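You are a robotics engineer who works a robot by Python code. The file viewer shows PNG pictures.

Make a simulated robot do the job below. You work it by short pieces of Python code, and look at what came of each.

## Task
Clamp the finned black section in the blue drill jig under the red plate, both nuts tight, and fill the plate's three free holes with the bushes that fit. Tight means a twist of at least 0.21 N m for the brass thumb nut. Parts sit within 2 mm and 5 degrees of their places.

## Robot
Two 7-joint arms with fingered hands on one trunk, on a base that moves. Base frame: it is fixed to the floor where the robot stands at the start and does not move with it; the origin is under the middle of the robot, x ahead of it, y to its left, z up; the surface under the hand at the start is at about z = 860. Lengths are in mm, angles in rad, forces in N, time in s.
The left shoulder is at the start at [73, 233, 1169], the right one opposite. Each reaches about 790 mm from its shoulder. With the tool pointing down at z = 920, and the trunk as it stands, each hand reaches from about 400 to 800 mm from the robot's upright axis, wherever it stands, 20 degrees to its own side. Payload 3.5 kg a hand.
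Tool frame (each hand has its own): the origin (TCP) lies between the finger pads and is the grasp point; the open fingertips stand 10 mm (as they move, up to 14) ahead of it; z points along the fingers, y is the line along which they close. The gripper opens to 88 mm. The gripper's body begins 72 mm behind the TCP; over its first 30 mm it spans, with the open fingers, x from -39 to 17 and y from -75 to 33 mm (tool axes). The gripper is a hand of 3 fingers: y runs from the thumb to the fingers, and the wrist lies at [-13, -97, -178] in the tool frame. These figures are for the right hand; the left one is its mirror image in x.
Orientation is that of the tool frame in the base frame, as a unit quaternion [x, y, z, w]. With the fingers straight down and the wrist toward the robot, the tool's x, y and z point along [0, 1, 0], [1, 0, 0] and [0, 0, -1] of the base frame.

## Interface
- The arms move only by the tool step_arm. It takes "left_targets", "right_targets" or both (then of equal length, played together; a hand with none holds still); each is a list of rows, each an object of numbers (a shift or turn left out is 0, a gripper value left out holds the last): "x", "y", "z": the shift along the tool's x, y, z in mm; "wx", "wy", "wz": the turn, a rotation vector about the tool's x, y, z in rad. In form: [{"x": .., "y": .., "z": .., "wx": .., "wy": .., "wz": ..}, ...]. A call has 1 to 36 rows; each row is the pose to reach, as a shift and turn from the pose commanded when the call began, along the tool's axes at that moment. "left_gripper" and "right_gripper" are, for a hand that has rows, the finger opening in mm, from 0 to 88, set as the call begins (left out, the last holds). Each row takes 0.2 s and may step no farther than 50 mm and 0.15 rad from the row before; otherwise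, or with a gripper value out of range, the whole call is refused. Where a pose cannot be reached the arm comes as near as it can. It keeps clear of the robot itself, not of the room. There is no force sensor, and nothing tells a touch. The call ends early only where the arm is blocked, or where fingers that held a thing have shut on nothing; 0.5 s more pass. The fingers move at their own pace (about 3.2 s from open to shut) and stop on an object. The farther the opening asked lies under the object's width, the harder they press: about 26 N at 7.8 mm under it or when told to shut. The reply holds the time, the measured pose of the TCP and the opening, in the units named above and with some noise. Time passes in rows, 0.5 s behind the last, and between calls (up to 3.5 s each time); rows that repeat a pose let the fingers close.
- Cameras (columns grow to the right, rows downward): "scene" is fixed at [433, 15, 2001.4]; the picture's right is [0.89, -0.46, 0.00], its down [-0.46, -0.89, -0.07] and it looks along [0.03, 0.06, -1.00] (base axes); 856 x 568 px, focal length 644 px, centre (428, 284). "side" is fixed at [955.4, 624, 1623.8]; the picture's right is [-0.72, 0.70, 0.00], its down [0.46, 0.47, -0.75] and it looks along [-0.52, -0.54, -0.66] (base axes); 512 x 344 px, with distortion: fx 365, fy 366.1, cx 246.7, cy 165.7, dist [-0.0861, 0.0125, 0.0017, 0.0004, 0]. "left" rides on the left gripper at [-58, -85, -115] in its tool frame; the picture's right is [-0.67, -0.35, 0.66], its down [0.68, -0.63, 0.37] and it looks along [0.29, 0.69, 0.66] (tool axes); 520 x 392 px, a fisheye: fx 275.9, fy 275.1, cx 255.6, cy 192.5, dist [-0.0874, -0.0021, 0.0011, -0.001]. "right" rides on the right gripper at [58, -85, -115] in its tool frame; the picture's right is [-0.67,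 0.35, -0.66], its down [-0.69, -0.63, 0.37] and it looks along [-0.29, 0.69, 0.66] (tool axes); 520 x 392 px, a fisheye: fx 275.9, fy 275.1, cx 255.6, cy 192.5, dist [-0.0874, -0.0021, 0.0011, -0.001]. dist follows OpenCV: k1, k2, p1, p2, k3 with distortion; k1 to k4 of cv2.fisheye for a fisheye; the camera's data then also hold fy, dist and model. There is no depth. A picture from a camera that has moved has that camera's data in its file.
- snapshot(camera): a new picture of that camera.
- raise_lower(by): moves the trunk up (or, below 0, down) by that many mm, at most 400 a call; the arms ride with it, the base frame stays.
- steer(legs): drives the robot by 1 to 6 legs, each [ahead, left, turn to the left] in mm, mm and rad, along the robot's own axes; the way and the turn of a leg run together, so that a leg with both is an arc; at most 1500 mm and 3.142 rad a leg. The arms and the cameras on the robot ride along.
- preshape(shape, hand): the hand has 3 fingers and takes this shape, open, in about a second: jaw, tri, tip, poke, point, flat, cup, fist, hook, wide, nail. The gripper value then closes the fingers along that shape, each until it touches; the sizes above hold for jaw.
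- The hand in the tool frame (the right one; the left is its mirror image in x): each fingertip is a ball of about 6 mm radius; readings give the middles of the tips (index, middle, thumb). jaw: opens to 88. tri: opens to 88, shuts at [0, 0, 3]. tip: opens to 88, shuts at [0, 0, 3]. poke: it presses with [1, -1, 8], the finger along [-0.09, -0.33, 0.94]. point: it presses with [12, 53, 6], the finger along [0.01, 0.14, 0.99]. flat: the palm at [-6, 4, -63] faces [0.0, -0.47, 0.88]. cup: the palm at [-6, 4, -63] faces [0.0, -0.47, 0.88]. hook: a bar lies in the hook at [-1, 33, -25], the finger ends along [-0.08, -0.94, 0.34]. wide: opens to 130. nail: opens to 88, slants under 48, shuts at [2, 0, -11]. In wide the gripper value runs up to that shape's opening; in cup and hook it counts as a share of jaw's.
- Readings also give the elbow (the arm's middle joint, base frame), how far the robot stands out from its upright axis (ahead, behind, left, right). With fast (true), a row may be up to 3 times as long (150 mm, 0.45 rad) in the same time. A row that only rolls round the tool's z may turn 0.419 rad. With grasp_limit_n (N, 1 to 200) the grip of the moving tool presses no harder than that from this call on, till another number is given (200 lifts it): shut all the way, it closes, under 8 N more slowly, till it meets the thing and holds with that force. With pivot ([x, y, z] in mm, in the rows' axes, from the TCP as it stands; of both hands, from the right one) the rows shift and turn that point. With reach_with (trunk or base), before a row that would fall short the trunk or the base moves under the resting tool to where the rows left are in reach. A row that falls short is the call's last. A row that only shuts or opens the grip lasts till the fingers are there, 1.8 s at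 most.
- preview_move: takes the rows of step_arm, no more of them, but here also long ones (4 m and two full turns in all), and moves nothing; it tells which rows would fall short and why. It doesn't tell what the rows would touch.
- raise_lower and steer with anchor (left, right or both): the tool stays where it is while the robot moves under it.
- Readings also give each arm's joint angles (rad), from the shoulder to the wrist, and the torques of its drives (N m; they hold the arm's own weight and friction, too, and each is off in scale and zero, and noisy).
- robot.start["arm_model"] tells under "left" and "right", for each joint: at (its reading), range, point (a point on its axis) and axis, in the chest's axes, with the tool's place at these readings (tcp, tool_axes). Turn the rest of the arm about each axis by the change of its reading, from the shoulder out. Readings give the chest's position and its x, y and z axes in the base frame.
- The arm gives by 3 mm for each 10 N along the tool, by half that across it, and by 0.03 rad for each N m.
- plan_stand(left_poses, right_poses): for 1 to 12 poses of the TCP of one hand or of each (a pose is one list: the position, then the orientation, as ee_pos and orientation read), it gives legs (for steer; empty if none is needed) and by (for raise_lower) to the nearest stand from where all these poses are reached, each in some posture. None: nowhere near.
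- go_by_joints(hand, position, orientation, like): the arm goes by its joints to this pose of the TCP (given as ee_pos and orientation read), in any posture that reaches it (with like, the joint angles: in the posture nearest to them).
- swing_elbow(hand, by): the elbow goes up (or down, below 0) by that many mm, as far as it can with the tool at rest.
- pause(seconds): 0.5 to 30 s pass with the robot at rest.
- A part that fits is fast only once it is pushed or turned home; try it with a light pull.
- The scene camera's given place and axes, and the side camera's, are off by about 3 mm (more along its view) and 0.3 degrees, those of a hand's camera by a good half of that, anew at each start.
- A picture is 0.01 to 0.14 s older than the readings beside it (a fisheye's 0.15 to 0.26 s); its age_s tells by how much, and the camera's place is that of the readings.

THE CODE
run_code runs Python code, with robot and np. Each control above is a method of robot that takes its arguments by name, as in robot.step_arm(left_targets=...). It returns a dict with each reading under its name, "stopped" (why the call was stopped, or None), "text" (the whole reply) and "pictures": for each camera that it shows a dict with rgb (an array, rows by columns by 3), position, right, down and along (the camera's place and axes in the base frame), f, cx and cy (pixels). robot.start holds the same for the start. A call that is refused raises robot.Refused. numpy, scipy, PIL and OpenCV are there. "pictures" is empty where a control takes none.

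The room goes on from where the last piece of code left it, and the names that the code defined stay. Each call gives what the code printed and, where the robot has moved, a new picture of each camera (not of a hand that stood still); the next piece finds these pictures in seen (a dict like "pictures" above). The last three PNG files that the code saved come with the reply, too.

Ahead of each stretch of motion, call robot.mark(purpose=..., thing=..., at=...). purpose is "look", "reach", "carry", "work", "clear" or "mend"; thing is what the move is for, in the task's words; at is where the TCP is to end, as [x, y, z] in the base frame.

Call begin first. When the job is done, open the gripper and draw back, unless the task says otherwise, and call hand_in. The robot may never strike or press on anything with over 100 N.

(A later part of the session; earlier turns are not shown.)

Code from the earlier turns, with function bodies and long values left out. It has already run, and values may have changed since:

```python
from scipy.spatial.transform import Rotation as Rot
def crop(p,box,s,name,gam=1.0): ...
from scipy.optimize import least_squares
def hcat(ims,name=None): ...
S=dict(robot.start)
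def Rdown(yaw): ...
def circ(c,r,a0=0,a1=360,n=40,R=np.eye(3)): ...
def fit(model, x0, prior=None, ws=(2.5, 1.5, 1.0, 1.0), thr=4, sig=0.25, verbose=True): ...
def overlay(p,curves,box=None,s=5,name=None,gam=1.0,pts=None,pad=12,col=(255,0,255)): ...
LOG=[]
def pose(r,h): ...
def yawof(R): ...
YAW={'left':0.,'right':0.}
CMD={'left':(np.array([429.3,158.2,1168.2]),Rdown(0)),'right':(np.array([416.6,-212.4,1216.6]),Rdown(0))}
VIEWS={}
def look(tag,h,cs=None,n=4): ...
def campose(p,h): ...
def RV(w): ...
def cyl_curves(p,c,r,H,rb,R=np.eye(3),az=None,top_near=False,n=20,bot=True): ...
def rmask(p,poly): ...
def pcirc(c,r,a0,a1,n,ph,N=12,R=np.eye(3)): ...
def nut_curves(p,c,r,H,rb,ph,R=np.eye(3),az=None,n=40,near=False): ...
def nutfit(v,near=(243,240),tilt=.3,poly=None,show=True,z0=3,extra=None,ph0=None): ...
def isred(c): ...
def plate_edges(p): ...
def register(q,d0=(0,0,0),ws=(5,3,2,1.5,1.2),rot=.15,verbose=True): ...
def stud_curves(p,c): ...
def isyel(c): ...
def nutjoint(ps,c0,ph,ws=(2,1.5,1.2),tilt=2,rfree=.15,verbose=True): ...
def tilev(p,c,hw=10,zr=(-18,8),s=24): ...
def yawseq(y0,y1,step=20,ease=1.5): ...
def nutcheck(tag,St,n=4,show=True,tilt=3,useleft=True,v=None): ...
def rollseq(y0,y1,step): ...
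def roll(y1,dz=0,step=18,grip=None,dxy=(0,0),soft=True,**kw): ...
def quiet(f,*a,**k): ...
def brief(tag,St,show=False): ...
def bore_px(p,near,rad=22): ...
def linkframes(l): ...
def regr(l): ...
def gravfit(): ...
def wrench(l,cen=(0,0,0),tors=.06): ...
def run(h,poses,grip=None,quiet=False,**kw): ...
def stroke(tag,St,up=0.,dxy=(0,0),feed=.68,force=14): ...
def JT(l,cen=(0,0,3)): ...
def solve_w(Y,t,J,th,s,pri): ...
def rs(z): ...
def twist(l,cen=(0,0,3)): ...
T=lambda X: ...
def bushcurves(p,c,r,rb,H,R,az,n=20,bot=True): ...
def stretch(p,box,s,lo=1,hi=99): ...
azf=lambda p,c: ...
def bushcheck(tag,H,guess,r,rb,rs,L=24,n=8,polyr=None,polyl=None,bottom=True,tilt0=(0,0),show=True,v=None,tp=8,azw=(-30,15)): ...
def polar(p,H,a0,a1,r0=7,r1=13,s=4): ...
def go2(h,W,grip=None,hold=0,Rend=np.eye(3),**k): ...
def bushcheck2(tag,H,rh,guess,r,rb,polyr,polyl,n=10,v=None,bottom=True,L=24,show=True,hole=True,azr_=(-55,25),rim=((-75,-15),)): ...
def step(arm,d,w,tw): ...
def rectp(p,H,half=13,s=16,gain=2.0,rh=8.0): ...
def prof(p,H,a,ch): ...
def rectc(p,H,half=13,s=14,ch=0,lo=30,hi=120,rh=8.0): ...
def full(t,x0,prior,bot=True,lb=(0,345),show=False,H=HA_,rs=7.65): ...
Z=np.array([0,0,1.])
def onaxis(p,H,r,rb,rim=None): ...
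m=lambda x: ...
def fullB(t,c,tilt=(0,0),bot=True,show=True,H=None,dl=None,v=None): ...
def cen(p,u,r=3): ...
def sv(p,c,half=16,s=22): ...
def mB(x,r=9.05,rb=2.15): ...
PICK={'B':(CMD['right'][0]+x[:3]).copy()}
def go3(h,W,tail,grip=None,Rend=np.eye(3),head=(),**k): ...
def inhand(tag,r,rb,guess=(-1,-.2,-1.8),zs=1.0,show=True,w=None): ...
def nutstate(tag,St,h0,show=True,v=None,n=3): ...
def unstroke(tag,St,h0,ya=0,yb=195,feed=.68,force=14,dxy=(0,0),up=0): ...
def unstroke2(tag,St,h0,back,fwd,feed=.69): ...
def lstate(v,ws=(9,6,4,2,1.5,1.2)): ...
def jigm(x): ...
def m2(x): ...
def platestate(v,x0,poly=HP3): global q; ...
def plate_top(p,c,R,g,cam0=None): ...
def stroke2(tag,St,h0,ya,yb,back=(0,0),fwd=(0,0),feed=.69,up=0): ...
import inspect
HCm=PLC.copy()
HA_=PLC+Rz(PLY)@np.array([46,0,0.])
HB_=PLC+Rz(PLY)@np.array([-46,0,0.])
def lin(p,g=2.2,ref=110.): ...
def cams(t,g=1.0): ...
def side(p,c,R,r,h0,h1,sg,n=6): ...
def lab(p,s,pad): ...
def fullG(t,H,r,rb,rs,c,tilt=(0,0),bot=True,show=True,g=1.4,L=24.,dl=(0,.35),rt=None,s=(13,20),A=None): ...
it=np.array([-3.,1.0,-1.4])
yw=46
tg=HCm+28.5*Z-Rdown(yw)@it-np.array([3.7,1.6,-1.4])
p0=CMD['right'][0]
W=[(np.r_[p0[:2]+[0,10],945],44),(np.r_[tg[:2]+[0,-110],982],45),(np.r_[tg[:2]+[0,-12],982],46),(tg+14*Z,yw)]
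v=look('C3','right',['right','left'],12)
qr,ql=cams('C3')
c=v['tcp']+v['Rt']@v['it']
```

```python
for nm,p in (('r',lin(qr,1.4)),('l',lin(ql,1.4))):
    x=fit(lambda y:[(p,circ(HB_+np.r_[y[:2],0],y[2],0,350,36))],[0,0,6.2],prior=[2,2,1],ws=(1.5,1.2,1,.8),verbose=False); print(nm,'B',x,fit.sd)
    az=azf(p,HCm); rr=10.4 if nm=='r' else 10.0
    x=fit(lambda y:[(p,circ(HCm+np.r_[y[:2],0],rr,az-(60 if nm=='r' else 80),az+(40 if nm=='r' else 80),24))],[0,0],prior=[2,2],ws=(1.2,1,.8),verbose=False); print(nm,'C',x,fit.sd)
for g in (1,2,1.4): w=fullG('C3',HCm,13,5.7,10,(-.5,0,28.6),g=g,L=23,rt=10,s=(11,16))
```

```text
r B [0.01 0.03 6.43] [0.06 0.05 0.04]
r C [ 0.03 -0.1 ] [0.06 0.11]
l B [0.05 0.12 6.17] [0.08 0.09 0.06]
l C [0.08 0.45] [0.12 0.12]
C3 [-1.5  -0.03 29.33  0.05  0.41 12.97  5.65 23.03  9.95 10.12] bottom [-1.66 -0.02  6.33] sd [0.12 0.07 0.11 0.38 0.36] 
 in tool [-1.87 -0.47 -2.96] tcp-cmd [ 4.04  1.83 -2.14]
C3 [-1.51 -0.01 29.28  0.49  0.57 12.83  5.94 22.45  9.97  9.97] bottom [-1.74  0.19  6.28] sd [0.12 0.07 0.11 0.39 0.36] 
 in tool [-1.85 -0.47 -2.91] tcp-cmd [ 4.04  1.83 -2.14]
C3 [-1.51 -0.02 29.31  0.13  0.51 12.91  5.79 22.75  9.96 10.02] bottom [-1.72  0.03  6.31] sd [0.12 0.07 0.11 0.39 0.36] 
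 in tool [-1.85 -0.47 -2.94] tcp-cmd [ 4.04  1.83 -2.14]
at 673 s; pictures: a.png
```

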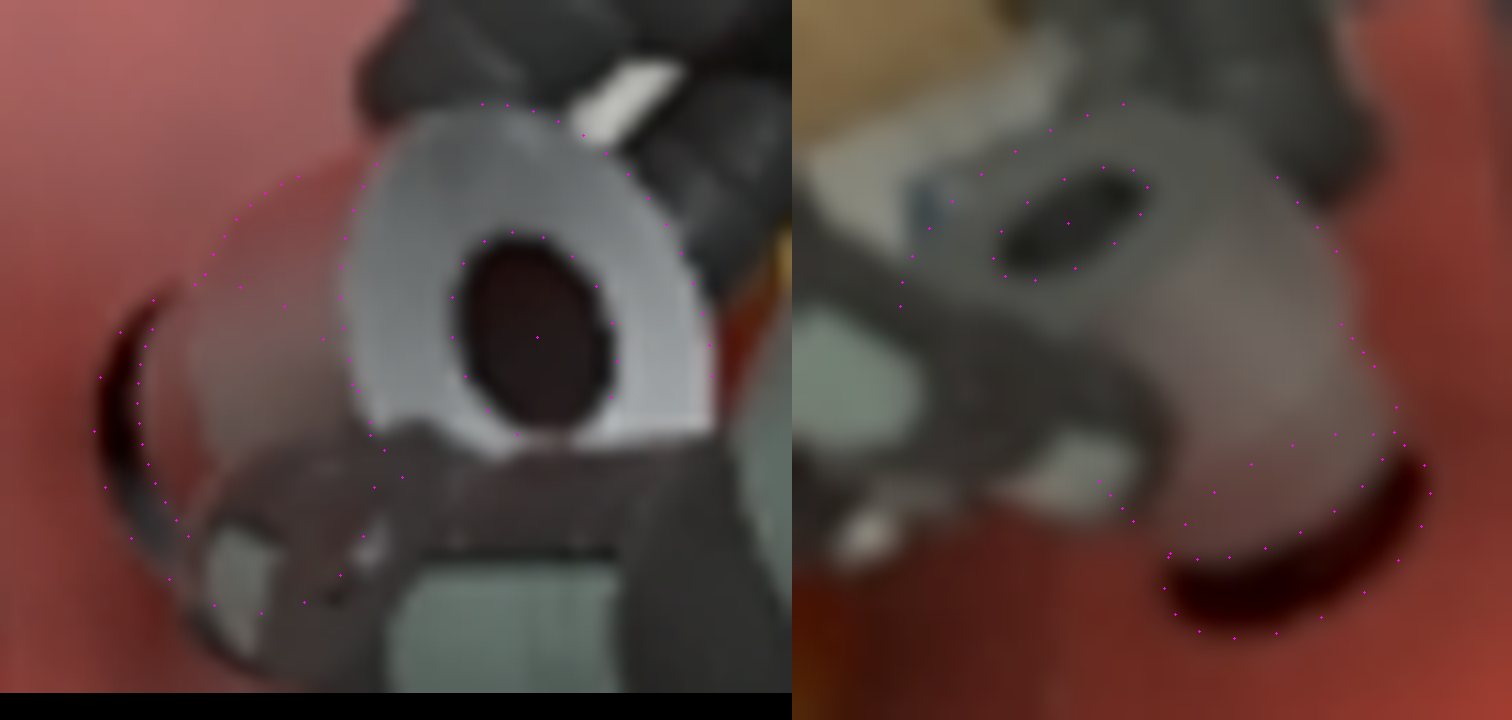

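```python
p0,R0=CMD['right']
d=np.array([1.6,0,0])
run('right',[(p0+d*.8-2*Z,R0),(p0+d-3.8*Z,R0),(p0+d-4.9*Z,R0)])
print(twist(LOG[-1]))
look('C4','right',['right','left'],12)
w=fullG('C4',HCm,13,5.7,10,(0,0,24.4),L=22.8,rt=10,s=(11,16),bot=False)
w=fullG('C4',HCm,13,5.7,10,w['x'][:3],L=22.8,rt=10,s=(11,16),bot=False)
```

```text
t=674.2 right pos [383.2 173.9 946.4] yaw 46.0 err [ 1.52  2.17 -0.9 ] rot [-0.02 -0.36 -0.05] open 17.8 stopped None
   q [ 1.17  0.57 -1.35  2.    1.02 -1.32  1.35] tq [15.62  2.59  4.1   2.2  -0.46  0.22  0.1 ] tips [[6.8, 13.7, 2.8], [-9.0, 15.9, 2.4], [0.1, -16.3, 1.7]]
(array([ 0.62,  1.97,  0.85, -0.  , -0.  , -0.04]), np.float64(0.048), 1.2)
C4 [-0.15 -0.37 25.06  0.36  0.21 12.84  5.79 22.8  10.    9.97] bottom [-0.24 -0.23  2.06] sd [0.1  0.07 0.09 0.4  0.36] 
 in tool [-1.92 -0.31 -2.78] tcp-cmd [ 3.63  1.4  -1.32]
C4 [-0.15 -0.37 25.06  0.32  0.23 12.84  5.79 22.8  10.    9.97] bottom [-0.25 -0.24  2.06] sd [0.1  0.07 0.09 0.4  0.36] 
 in tool [-1.92 -0.31 -2.77] tcp-cmd [ 3.63  1.4  -1.32]
at 674 s; pictures: scene, right, side, a.png
```

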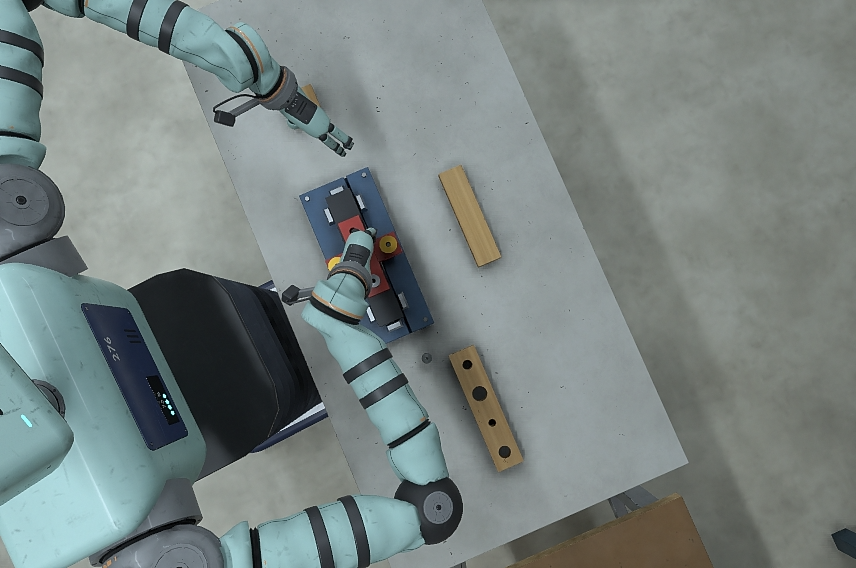

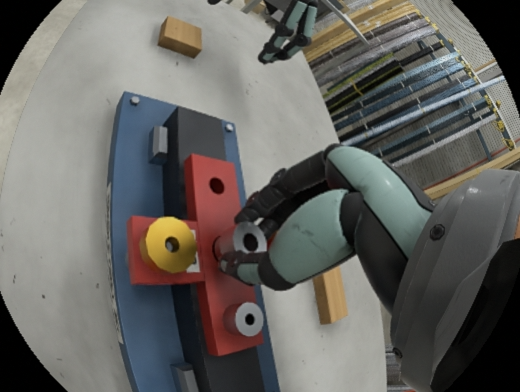

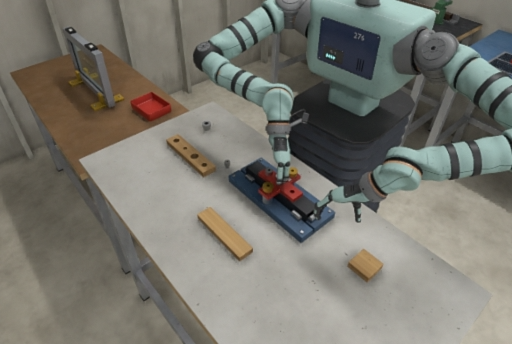

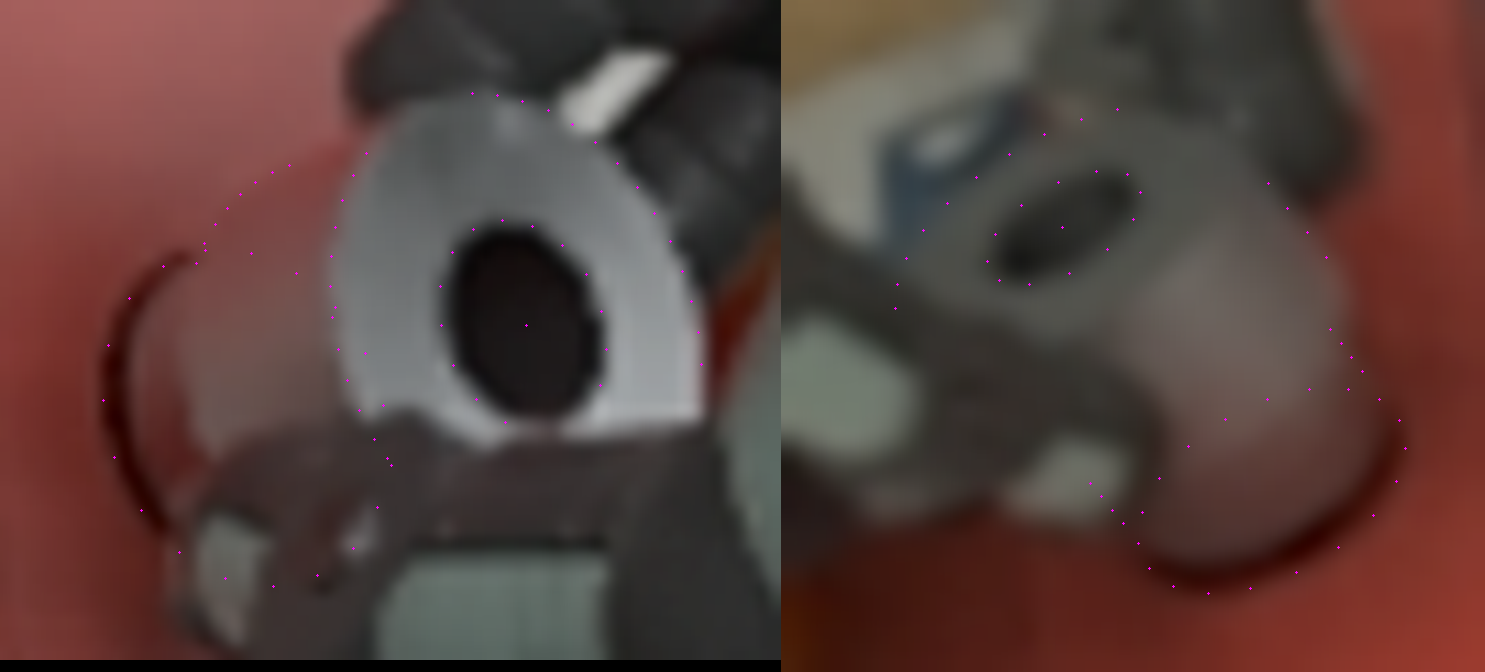

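```python
p0,R0=CMD['right']
d=np.array([.05,.15,0])
run('right',[(p0+d-2*Z,R0),(p0+d-3.5*Z,R0),(p0+d-4.8*Z,R0)])
print(twist(LOG[-1]))
look('C5','right',['right','left'],8)
w=fullG('C5',HCm,13,5.7,10,(0,0,25.06+S['right_ee_pos'][2]-946.4),L=22.8,rt=10,s=(11,16),bot=False,A=dict(shank=()))
```

```text
t=675.0 right pos [382.8 175.5 941.1] yaw 46.0 err [ 1.07  3.62 -1.4 ] rot [-0.02 -0.36 -0.05] open 18.3 stopped None
   q [ 1.16  0.56 -1.36  1.99  1.01 -1.31  1.35] tq [15.95  2.2   4.1   2.22 -0.38  0.21  0.11] tips [[5.5, 14.3, 2.2], [-9.4, 13.8, 2.4], [1.4, -17.7, 1.7]]
(array([ 0.66,  1.49,  0.6 ,  0.  , -0.  , -0.02]), np.float64(0.048), 0.8)
C5 [ 0.36  0.71 20.49 -1.02 -0.98 12.92  5.74 22.8  10.   10.  ] bottom [ 0.76  0.3  -2.5 ] sd [0.1  0.07 0.09 0.43 0.35] 
 in tool [-1.27 -0.46 -2.99] tcp-cmd [ 4.67  2.   -1.3 ]
at 675 s; pictures: scene, right, side, a.png
```

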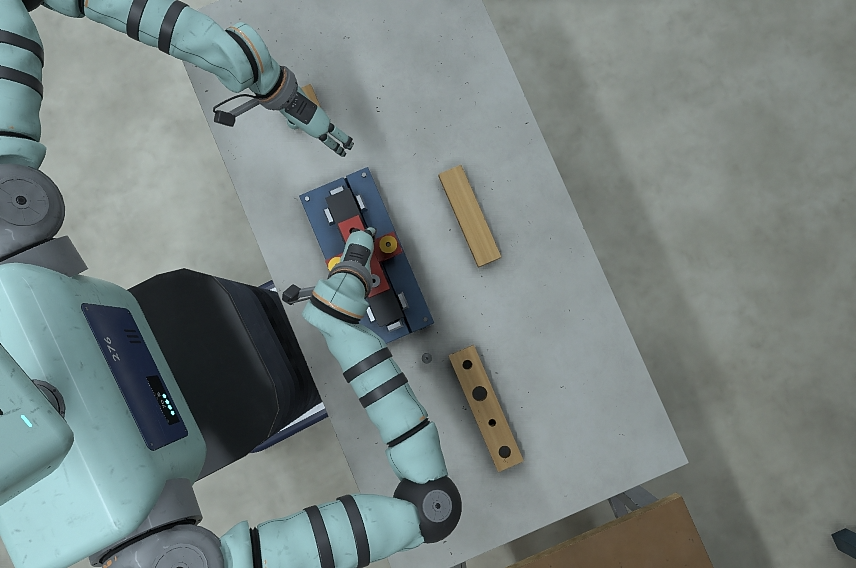

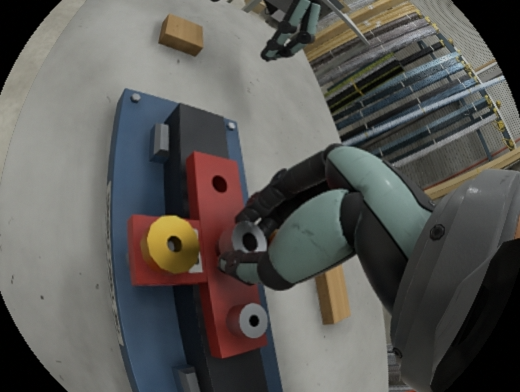

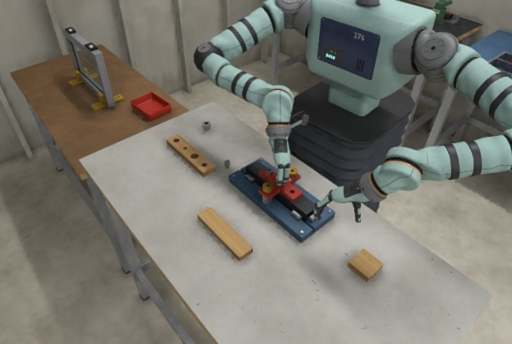

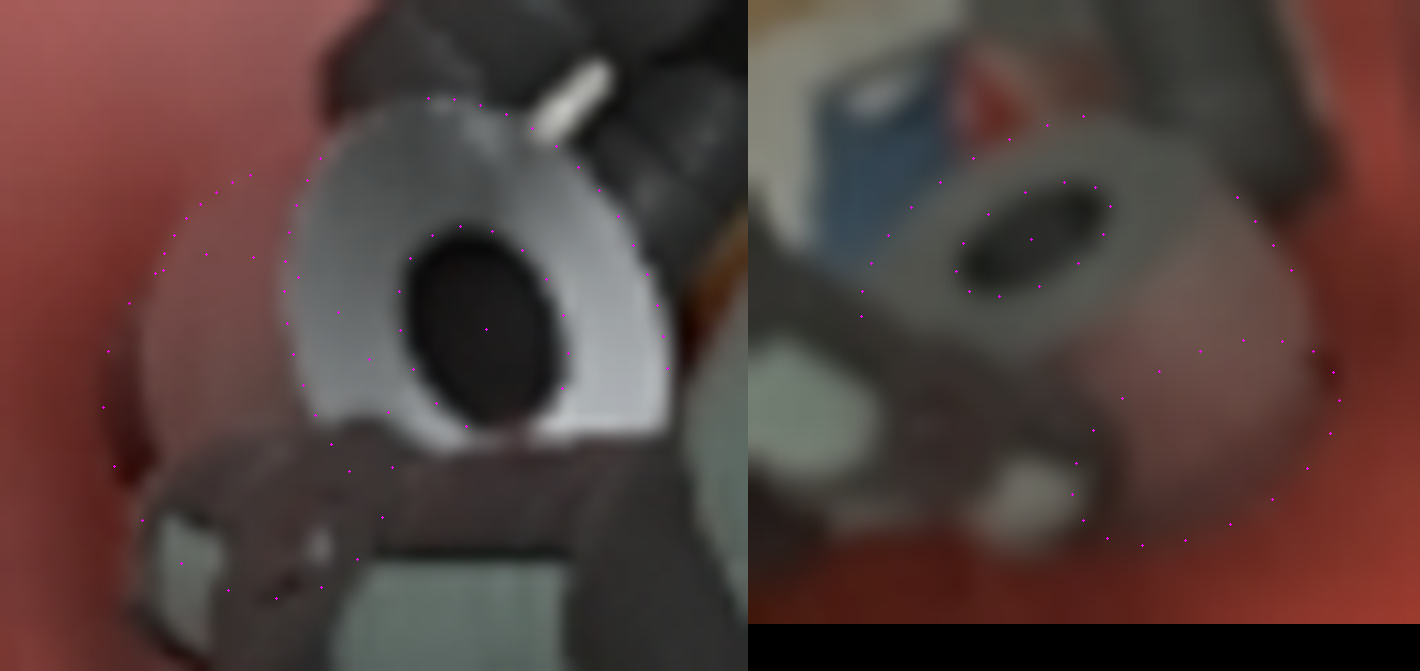

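```python
p0,R0=CMD['right']
d=np.array([-.8,-.7,0])
run('right',[(p0+d*.6-2.5*Z,R0),(p0+d-5.3*Z,R0),(p0+d-7.3*Z,R0)])
print(twist(LOG[-1]))
if S['right_ee_pos'][2]<937:
    robot.mark(purpose='clear',thing='bush for the middle hole',at=[float(a) for a in CMD['right'][0]+38*Z])
    run('right',[CMD['right']],grip=36)
look('C6','right',['right','left'],8)
w=fullG('C6',HCm,13,5.7,10,(0,0,13.4),L=22.8,rt=10,s=(11,16),bot=False,A=dict(shank=()))
print(onaxis(w['qr'],HCm,13,5.7),onaxis(w['ql'],HCm,13,5.7))
```

```text
t=675.7 right pos [381.6 173.2 935.9] yaw 46.0 err [0.67 2.02 0.7 ] rot [-0.02 -0.36 -0.05] open 18.3 stopped None
   q [ 1.15  0.56 -1.36  1.98  0.99 -1.3   1.34] tq [13.41  4.14  2.42  2.06  0.16 -0.13 -0.03] tips [[4.3, 14.8, 2.7], [-9.0, 13.7, 3.2], [1.3, -15.6, 2.5]]
(array([-0.16, -1.34,  4.24, -0.  ,  0.01, -0.12]), np.float64(0.048), 2.1)
t=677.2 right pos [381.8 172.4 935.9] yaw 46.0 err [0.87 1.22 0.7 ] rot [ 0.08 -0.4  -0.05] open 40.3 stopped None
   q [ 1.15  0.56 -1.36  1.98  0.99 -1.3   1.34] tq [14.63  2.96  3.46  1.8  -0.25 -0.1   0.07] tips [[5.4, 27.5, 3.3], [-8.9, 23.9, 3.2], [-0.1, -27.1, 2.1]]
C6 [-0.62 -0.65 13.54 -0.11 -0.   12.92  5.76 22.8  10.   10.  ] bottom [-0.62 -0.69 -9.46] sd [0.1  0.07 0.09 0.38 0.35] 
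 in tool [-1.07  0.26 -3.82] tcp-cmd [ 4.15  0.68 -1.78]
[12.68  0.48  5.67 13.  ] [13.63  0.51  5.43 13.  ]
at 677 s; pictures: scene, right, side, a.png
```

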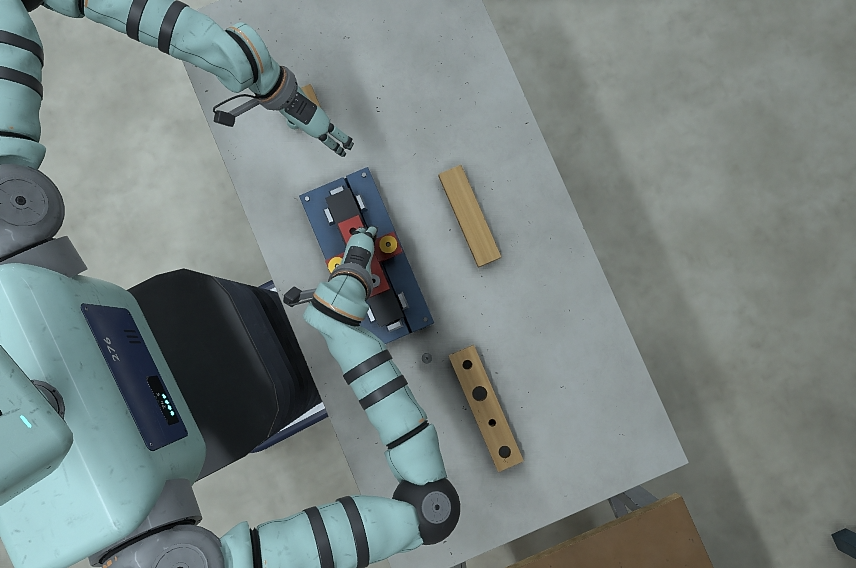

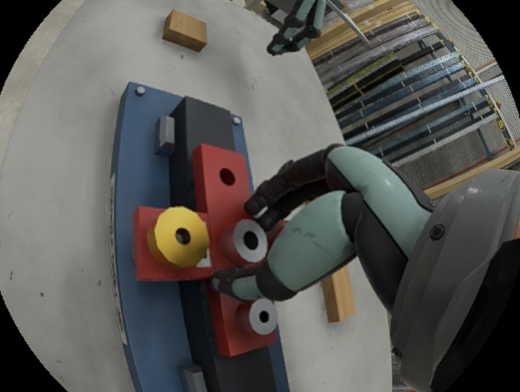

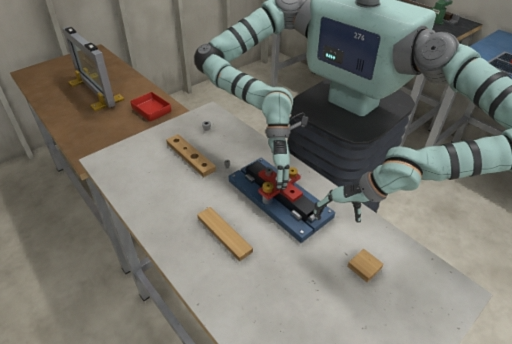

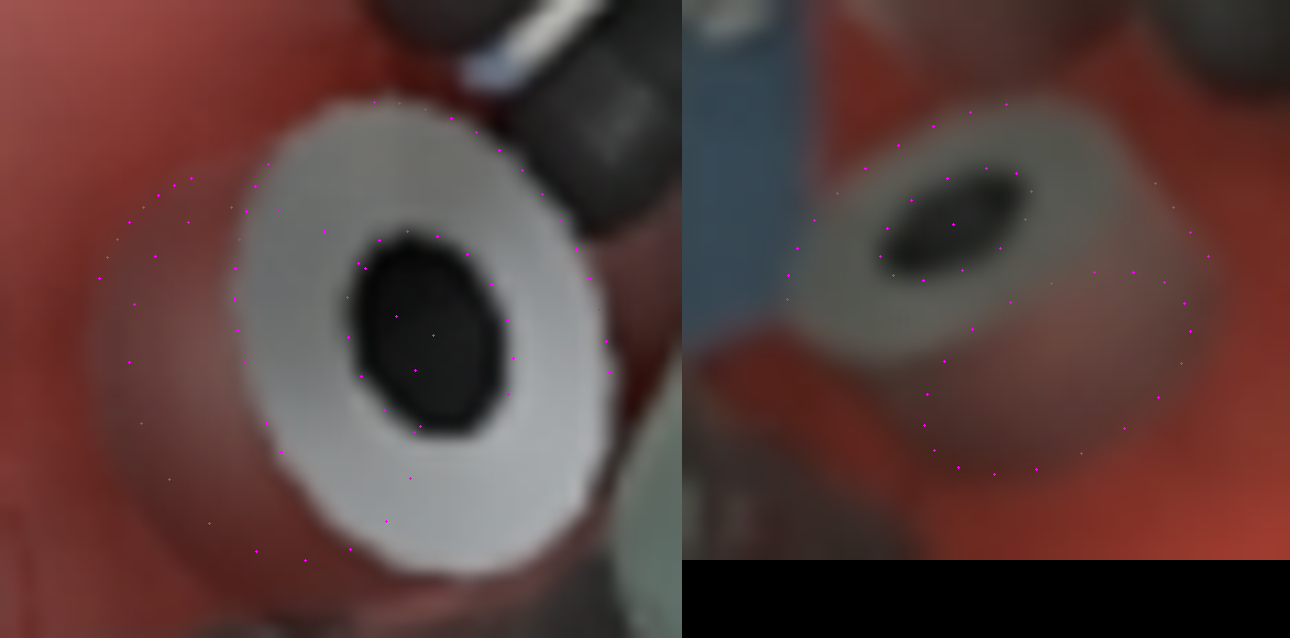

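```python
print(twist(LOG[-1]))
tg=PICK['B']-Rdown(38)@np.array([-.7,-.5,-1.7]); print(tg)
robot.mark(purpose='reach',thing='bush for the left hole',at=[float(a) for a in tg])
p0=CMD['right'][0]
W=[(p0+[0,0,42],46),(np.r_[tg[:2]+[0,25],972],39),(np.r_[tg[:2],935],38),(tg+14*Z,38)]
go3('right',W,[-6*Z,-11*Z,-14*Z,-14*Z],grip=32,head=[6*Z,16*Z])
w=inhand('B1',9,2.15,zs=.5)
```

```text
(array([-0.38,  0.71,  2.6 ,  0.  , -0.  , -0.01]), np.float64(0.048), 1.5)
[398.02 -30.71 884.63]
t=678.2 right pos [381.  172.1 960. ] yaw 46.0 err [-17.02 202.81  75.37] rot [-0.05 -0.36  7.95] open 28.9 stopped stopped in row 4 (right hand): the held thing left the tool; the commanded pose is now the measured one
   q [ 1.19  0.58 -1.34  2.02  1.06 -1.34  1.36] tq [16.55  3.94  4.    2.03 -0.23  0.04  0.07] tips [[5.0, 21.1, 4.2], [-9.0, 22.6, 4.5], [-0.3, -22.4, 2.2]]
time: 678.2
left_ee_pos: [409.0, 374.1, 970.0]
left_orientation: [0.954, 0.301, 0.0, 0.001]
left_opening: 78.0
left_shape: jaw
left_fingertips: [[-5.2, 44.9, 3.4], [10.3, 45.3, 3.5], [0.7, -46.0, 1.8]]
left_joint angles: [0.82, 1.443, -1.056, 2.075, 1.709, -0.754, 0.003]
left_joint torques: [8.79, 6.91, 7.45, 0.97, 0.17, 0.35, 0.06]
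left_elbow: [157.2, 645.7, 1233.2]
right_ee_pos: [381.0, 172.1, 960.0]
right_orientation: [0.375, 0.927, 0.001, 0.003]
right_opening: 28.9
right_shape: jaw
right_fingertips: [[5.0, 21.1, 4.2], [-9.0, 22.6, 4.5], [-0.3, -22.4, 2.2]]
right_joint angles: [1.19, 0.581, -1.337, 2.021, 1.056, -1.34, 1.36]
right_joint torques: [16.55, 3.94, 4.0, 2.03, -0.23, 0.04, 0.07]
right_elbow: [318.3, -193.0, 1159.8]
right joints allow a turn about the tool's z of: [1.047, -4.887]
trunk travel left (down, up): [-319.0, 135.0]
robot x, y, heading: [-1.1, 122.9, -0.001]
stands out: [459.0, 230.0, 587.0, 375.0]
chest position: [-11.9, 129.4, 1244.9]
chest axes: [[0.9986, -0.0001, -0.0525], [0.0001, 1.0, -0.0011], [0.0525, 0.0011, 0.9986]]
stopped in row 4 (right hand): the held thing left the tool; the commanded pose is now the measured one
Traceback (most recent call last):
  File "code208", line 6, in <module>
    go3('right',W,[-6*Z,-11*Z,-14*Z,-14*Z],grip=32,head=[6*Z,16*Z])
    ~~~^^^^^^^^^^^^^^^^^^^^^^^^^^^^^^^^^^^^^^^^^^^^^^^^^^^^^^^^^^^^
  File "code143", line 13, in go3
    r=run(h,ps,grip); YAW[h]=W[-1][1]; return r
  File "code74", line 9, in run
    if r['stopped']: print(r['text']); raise RuntimeError('stopped')
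                                       ^^^^^^^^^^^^^^^^^^^^^^^^^^^^^
RuntimeError: stopped
at 678 s; pictures: scene, right, side
```

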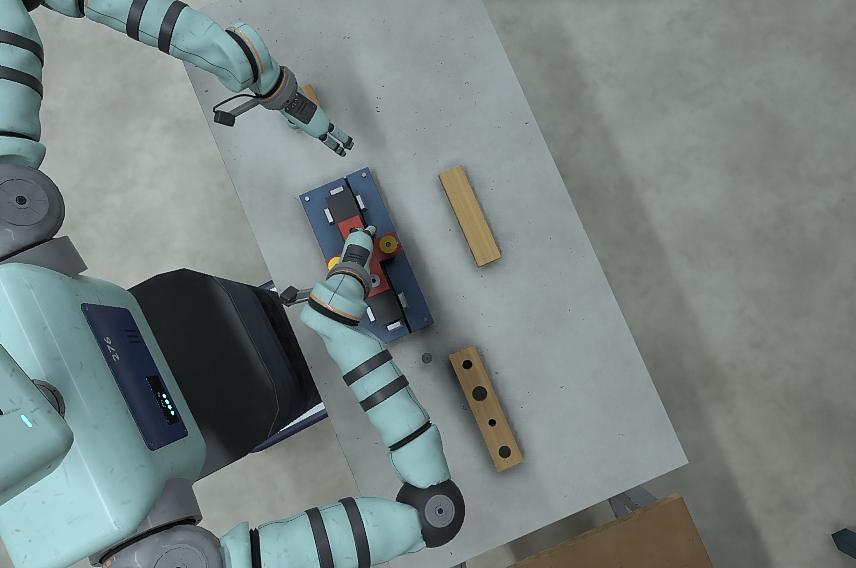

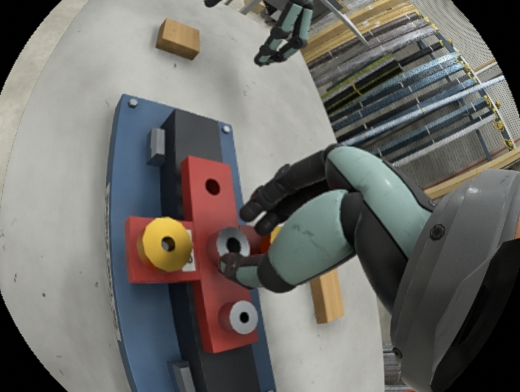

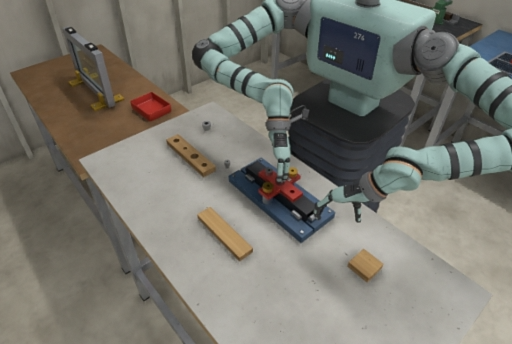

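```python
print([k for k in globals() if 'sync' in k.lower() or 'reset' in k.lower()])
CMD['right']=pose(S,'right'); YAW['right']=yawof(CMD['right'][1]); print(CMD['right'],YAW)
v=look('C7','right',['right','left'],8); qr,ql=cams('C7')
print('tcp-cmd',v['tcp']-v['cmd'][0],'rot',np.degrees(Rot.from_matrix(v['Rt']@v['cmd'][1].T).as_rotvec()))
for H,r,rb in ((HCm,13,5.7),(HA_,10.85,3.6)): print(onaxis(qr,H,r,rb),onaxis(ql,H,r,rb))
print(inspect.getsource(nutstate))
a=VIEWS['A3']['ql']; b=ql
box=(265,5,395,120)
hcat([crop(a,box,6,None,.8),crop(b,box,6,None,.8)],'a.png')
```

```text
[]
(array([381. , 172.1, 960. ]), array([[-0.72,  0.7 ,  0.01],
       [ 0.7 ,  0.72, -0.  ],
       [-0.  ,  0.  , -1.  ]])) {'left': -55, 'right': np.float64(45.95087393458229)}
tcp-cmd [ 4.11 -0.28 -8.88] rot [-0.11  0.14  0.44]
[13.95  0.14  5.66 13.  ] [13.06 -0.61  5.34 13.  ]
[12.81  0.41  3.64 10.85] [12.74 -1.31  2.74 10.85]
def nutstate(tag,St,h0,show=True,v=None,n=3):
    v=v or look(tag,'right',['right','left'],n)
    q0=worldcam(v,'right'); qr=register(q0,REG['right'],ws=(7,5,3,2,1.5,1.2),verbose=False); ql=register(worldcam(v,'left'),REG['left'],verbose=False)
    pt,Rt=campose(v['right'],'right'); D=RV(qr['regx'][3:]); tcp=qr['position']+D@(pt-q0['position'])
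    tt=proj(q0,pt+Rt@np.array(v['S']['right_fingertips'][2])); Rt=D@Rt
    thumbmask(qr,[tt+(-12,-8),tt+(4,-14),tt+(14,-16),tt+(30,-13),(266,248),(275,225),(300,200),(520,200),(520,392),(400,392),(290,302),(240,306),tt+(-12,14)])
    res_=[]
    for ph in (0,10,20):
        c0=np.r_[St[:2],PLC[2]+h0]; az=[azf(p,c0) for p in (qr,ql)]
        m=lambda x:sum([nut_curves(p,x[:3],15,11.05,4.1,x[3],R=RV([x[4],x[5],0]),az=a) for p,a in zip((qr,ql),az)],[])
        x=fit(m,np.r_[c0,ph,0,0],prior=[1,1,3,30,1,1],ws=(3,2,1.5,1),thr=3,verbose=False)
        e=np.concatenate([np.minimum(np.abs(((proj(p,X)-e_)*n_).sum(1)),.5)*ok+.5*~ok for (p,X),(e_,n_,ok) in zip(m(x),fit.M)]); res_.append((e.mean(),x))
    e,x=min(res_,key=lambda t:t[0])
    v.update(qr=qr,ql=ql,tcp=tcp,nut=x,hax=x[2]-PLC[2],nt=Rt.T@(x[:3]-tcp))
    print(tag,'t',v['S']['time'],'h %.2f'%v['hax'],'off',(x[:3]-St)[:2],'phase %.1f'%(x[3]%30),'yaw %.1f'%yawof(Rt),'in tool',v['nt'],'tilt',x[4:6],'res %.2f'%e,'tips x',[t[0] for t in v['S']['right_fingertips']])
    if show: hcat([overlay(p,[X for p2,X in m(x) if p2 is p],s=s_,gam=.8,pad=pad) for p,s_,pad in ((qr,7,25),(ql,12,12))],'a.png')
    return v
at 678 s; pictures: a.png
```

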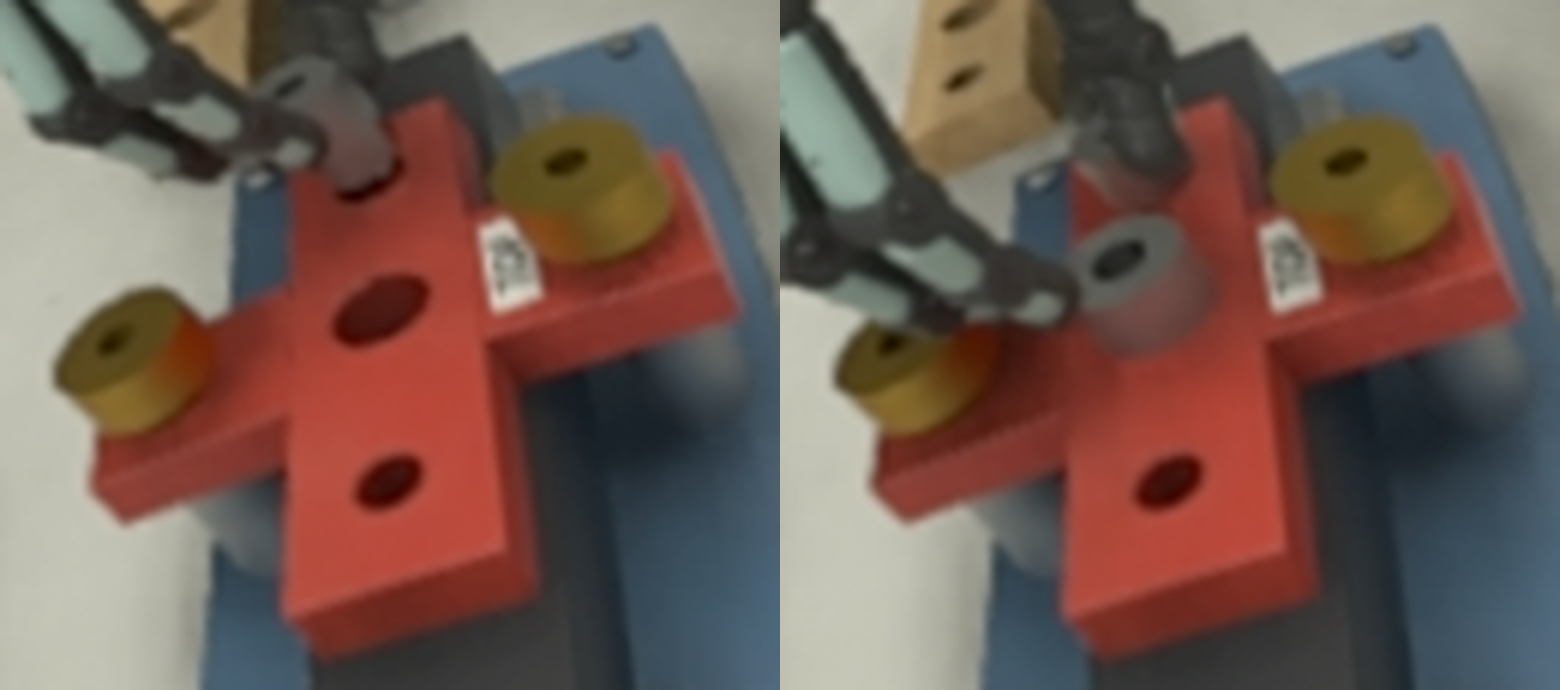

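```python
r=robot.snapshot(camera='right'); print(r['text'])
P=np.array([campose(robot.snapshot(camera='right')['pictures']['right'],'right')[0] for _ in range(6)]); print(P.mean(0),P.std(0))
for t in ('C3','C4','C5','C6','C7'): print(t,campose(VIEWS[t]['right'],'right')[0],VIEWS[t]['pose'][0],VIEWS[t]['cmd'][0],VIEWS[t]['tcp'])
print(robot.preview_move(right_targets=[dict(x=0,y=0,z=0)])['text'])
```

```text
taken
[381.49 171.18 959.73] [0. 0. 0.]
C3 [380.98 174.13 953.1 ] [381.1 175.2 950.7] [380.08 171.73 952.2 ] [384.12 173.56 950.06]
C4 [382.23 173.71 948.04] [383.2 173.9 946.4] [381.68 171.73 947.3 ] [385.32 173.14 945.98]
C5 [383.5  176.36 944.22] [382.8 175.5 941.1] [381.73 171.88 942.5 ] [386.4  173.88 941.2 ]
C6 [382.98 171.29 936.01] [381.8 172.4 935.9] [380.93 171.18 935.2 ] [385.08 171.86 933.42]
C7 [381.49 171.18 959.73] [381.  172.1 960. ] [381.  172.1 960. ] [385.11 171.82 951.12]
every row is in reach
right fingertips at the last pose, as now bent (base frame): [[392.0, 190.0, 954.0], [403.0, 181.0, 954.0], [366.0, 156.0, 955.0]]
at 678 s; pictures: scene, side
```

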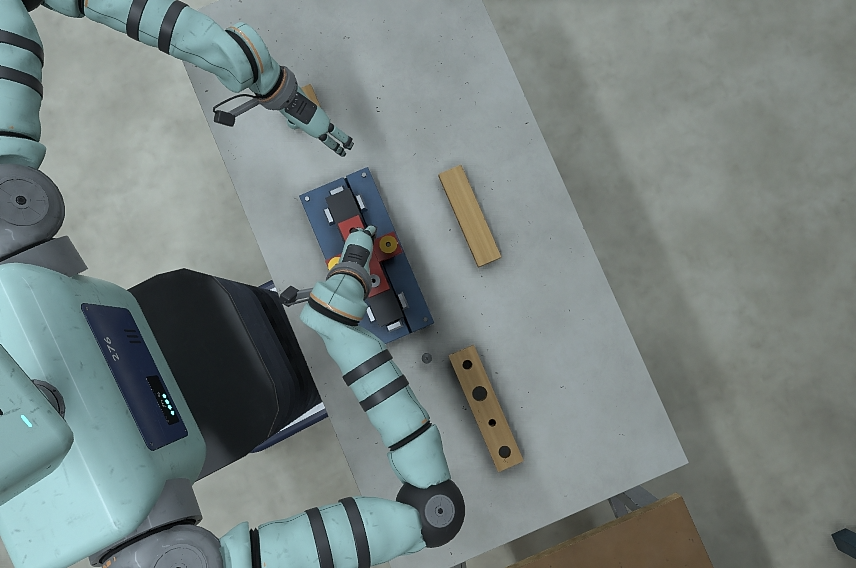

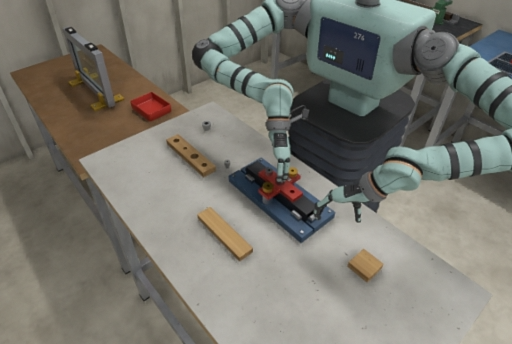

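```python
import re,ast
def ptips(row):
    t=robot.preview_move(right_targets=[dict(zip(['x','y','z','wx','wy','wz'],map(float,row)))])['text']
    return np.array(ast.literal_eval(re.search(r'base frame\): (\[\[.*\]\])',t).group(1))),t.startswith('every row')
rng=np.random.default_rng(0); D_=[]
for i in range(40):
    row=np.r_[rng.uniform(-150,60),rng.uniform(-80,120),rng.uniform(-120,60),rng.uniform(-.35,.35,2),rng.uniform(-.3,1.2)]
    T_,ok=ptips(row)
    if ok: D_.append((row,T_))
p0,R0=CMD['right']; t0=np.array(S['right_fingertips'])
def f(x):
    R=RV(x[3:6])@R0; t=x[6:].reshape(3,3)
    return np.r_[np.concatenate([(p0+x[:3]+(row[:3]+t@Rot.from_rotvec(row[3:]).as_matrix().T)@R.T-T_).ravel() for row,T_ in D_])/.29,(t-t0).ravel()/.6]
s=least_squares(f,np.r_[np.zeros(6),t0.ravel()]); print(len(D_),p0+s.x[:3],s.x[3:],s.fun.std(),np.sqrt(np.diag(np.linalg.inv(s.jac.T@s.jac)))[:6])
print(np.degrees(Rot.from_matrix(RV(s.x[3:6])@R0@Rdown(46).T).as_rotvec()))
```

```text
40 [381.26 171.63 958.29] [  0.11   0.05   0.01   5.03  21.08   3.99  -8.99  22.14   4.04  -0.09 -21.95   2.94] 1.013190284678379 [0.06 0.06 0.1  0.02 0.02 0.02]
[ 0.09 -0.31 -0.04]
at 678 s; pictures: scene, side
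```

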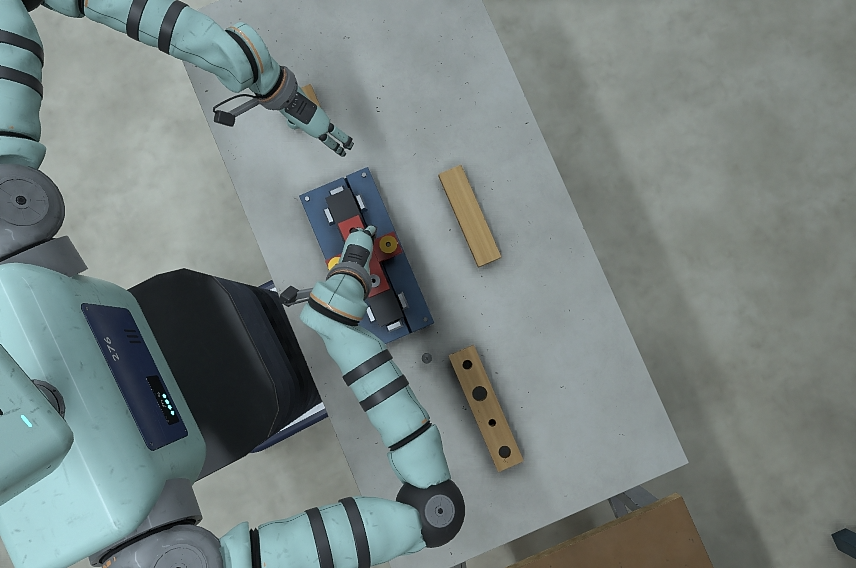

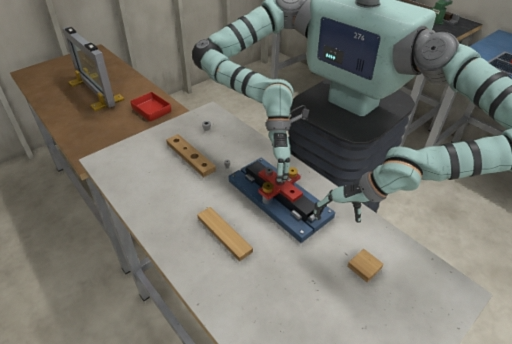

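```python
CMD['right']=(p0+s.x[:3],RV(s.x[3:6])@R0); YAW['right']=yawof(CMD['right'][1])
tg=PICK['B']-Rdown(38)@np.array([-.7,-.5,-1.7])+[.3,1.9,-2.0]
robot.mark(purpose='reach',thing='bush for the left hole',at=[float(a) for a in tg])
p0=CMD['right'][0]
W=[(p0+[0,-4,20],46),(np.r_[tg[:2]+[0,25],972],39),(np.r_[tg[:2],935],38),(tg+16*Z,38)]
go3('right',W,[-6*Z,-10*Z,-10*Z],grip=32)
w=inhand('B1',9,2.15,guess=(-.7,-.5,4.3),zs=1.5)
```

```text
t=681.1 right pos [399.  -28.2 889.4] yaw 38.2 err [0.68 0.61 0.77] rot [0.05 0.1  0.15] open 29.8 stopped None
   q [ 0.83  1.11 -1.27  2.11  0.85 -0.91  1.04] tq [12.16  8.41  3.55  2.85 -0.22  0.11  0.14] tips [[4.9, 22.0, 3.8], [-8.4, 22.5, 3.0], [1.2, -22.8, 2.8]]
B1 in tool [-0.14 -0.68  4.29] rel [-0.45 -0.53 -4.29]
at 681 s; pictures: scene, right, side, a.png
```

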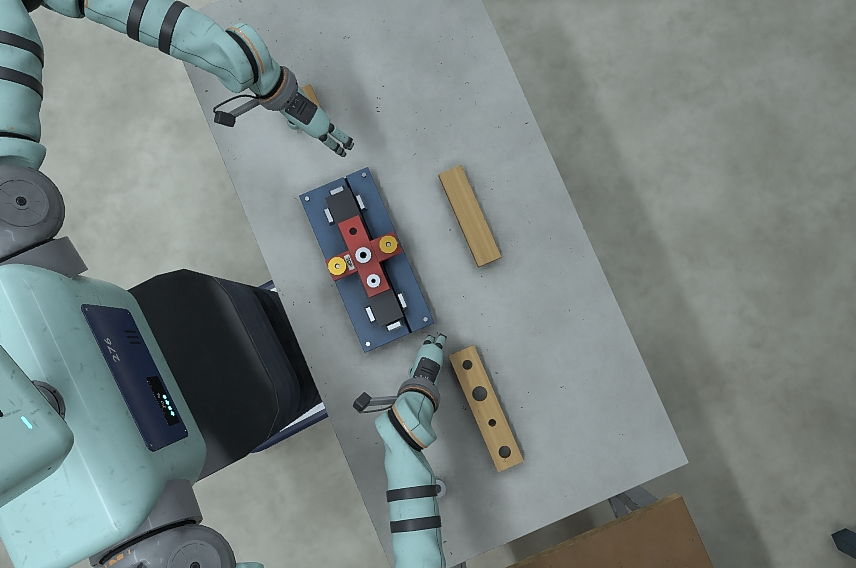

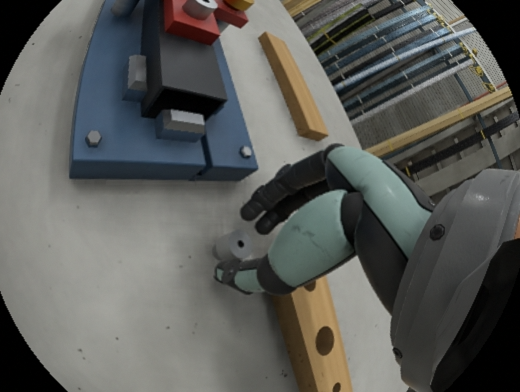

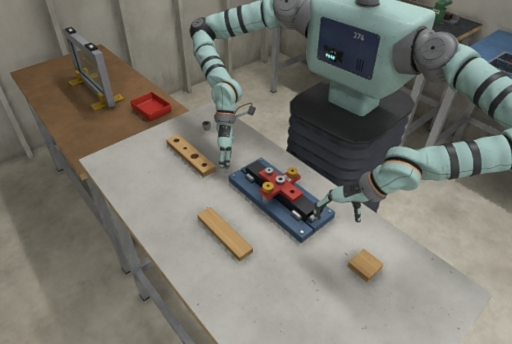

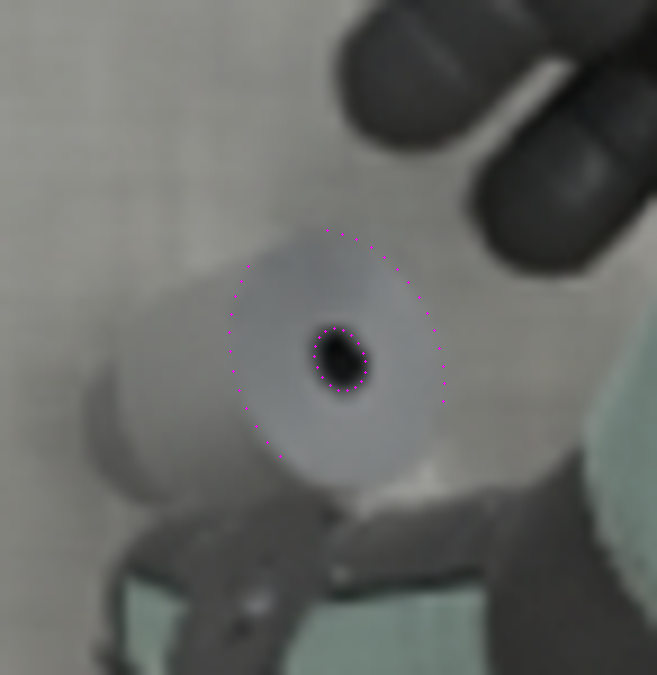

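```python
p0,R0=CMD['right']; d=R0@np.array([.5,0,0])
run('right',[(p0+d*.6-3.5*Z,R0),(p0+d-6.8*Z,R0)])
w=inhand('B2',9,2.15,guess=(-1,-.3,-2),zs=.5,show=False)
if abs(w['it'][0]+1)<1.3 and abs(w['it'][1])<1.6:
    run('right',[CMD['right']],grip=0,grasp_limit_n=9)
    w=inhand('B2c',9,2.15,guess=(-1.5,-.3,-2),zs=.5)
```

```text
t=681.7 right pos [397.9 -28.2 882.4] yaw 38.2 err [-0.11  0.21  0.57] rot [0.05 0.1  0.15] open 29.8 stopped None
   q [ 0.82  1.1  -1.27  2.1   0.83 -0.9   1.03] tq [12.44  7.21  3.56  2.26 -0.23  0.11  0.09] tips [[4.9, 22.0, 3.8], [-8.4, 22.5, 3.0], [1.2, -22.8, 2.8]]
B2 in tool [-0.84  0.3   0.67] rel [ 0.75 -0.48 -0.67]
t=683.4 right pos [398.  -28.2 882.4] yaw 38.0 err [-0.01  0.21  0.57] rot [0.15 0.05 0.05] open 6.9 stopped None
   q [ 0.82  1.1  -1.27  2.1   0.83 -0.9   1.03] tq [12.78  7.67  3.47  2.57 -0.14  0.14  0.08] tips [[5.3, 4.0, 3.0], [-8.4, 12.2, 3.9], [0.0, -11.4, 2.2]]
B2c in tool [-7.36  2.42 -0.99] rel [ 6.44 -4.31  0.99]
at 683 s; pictures: scene, right, side, a.png
```

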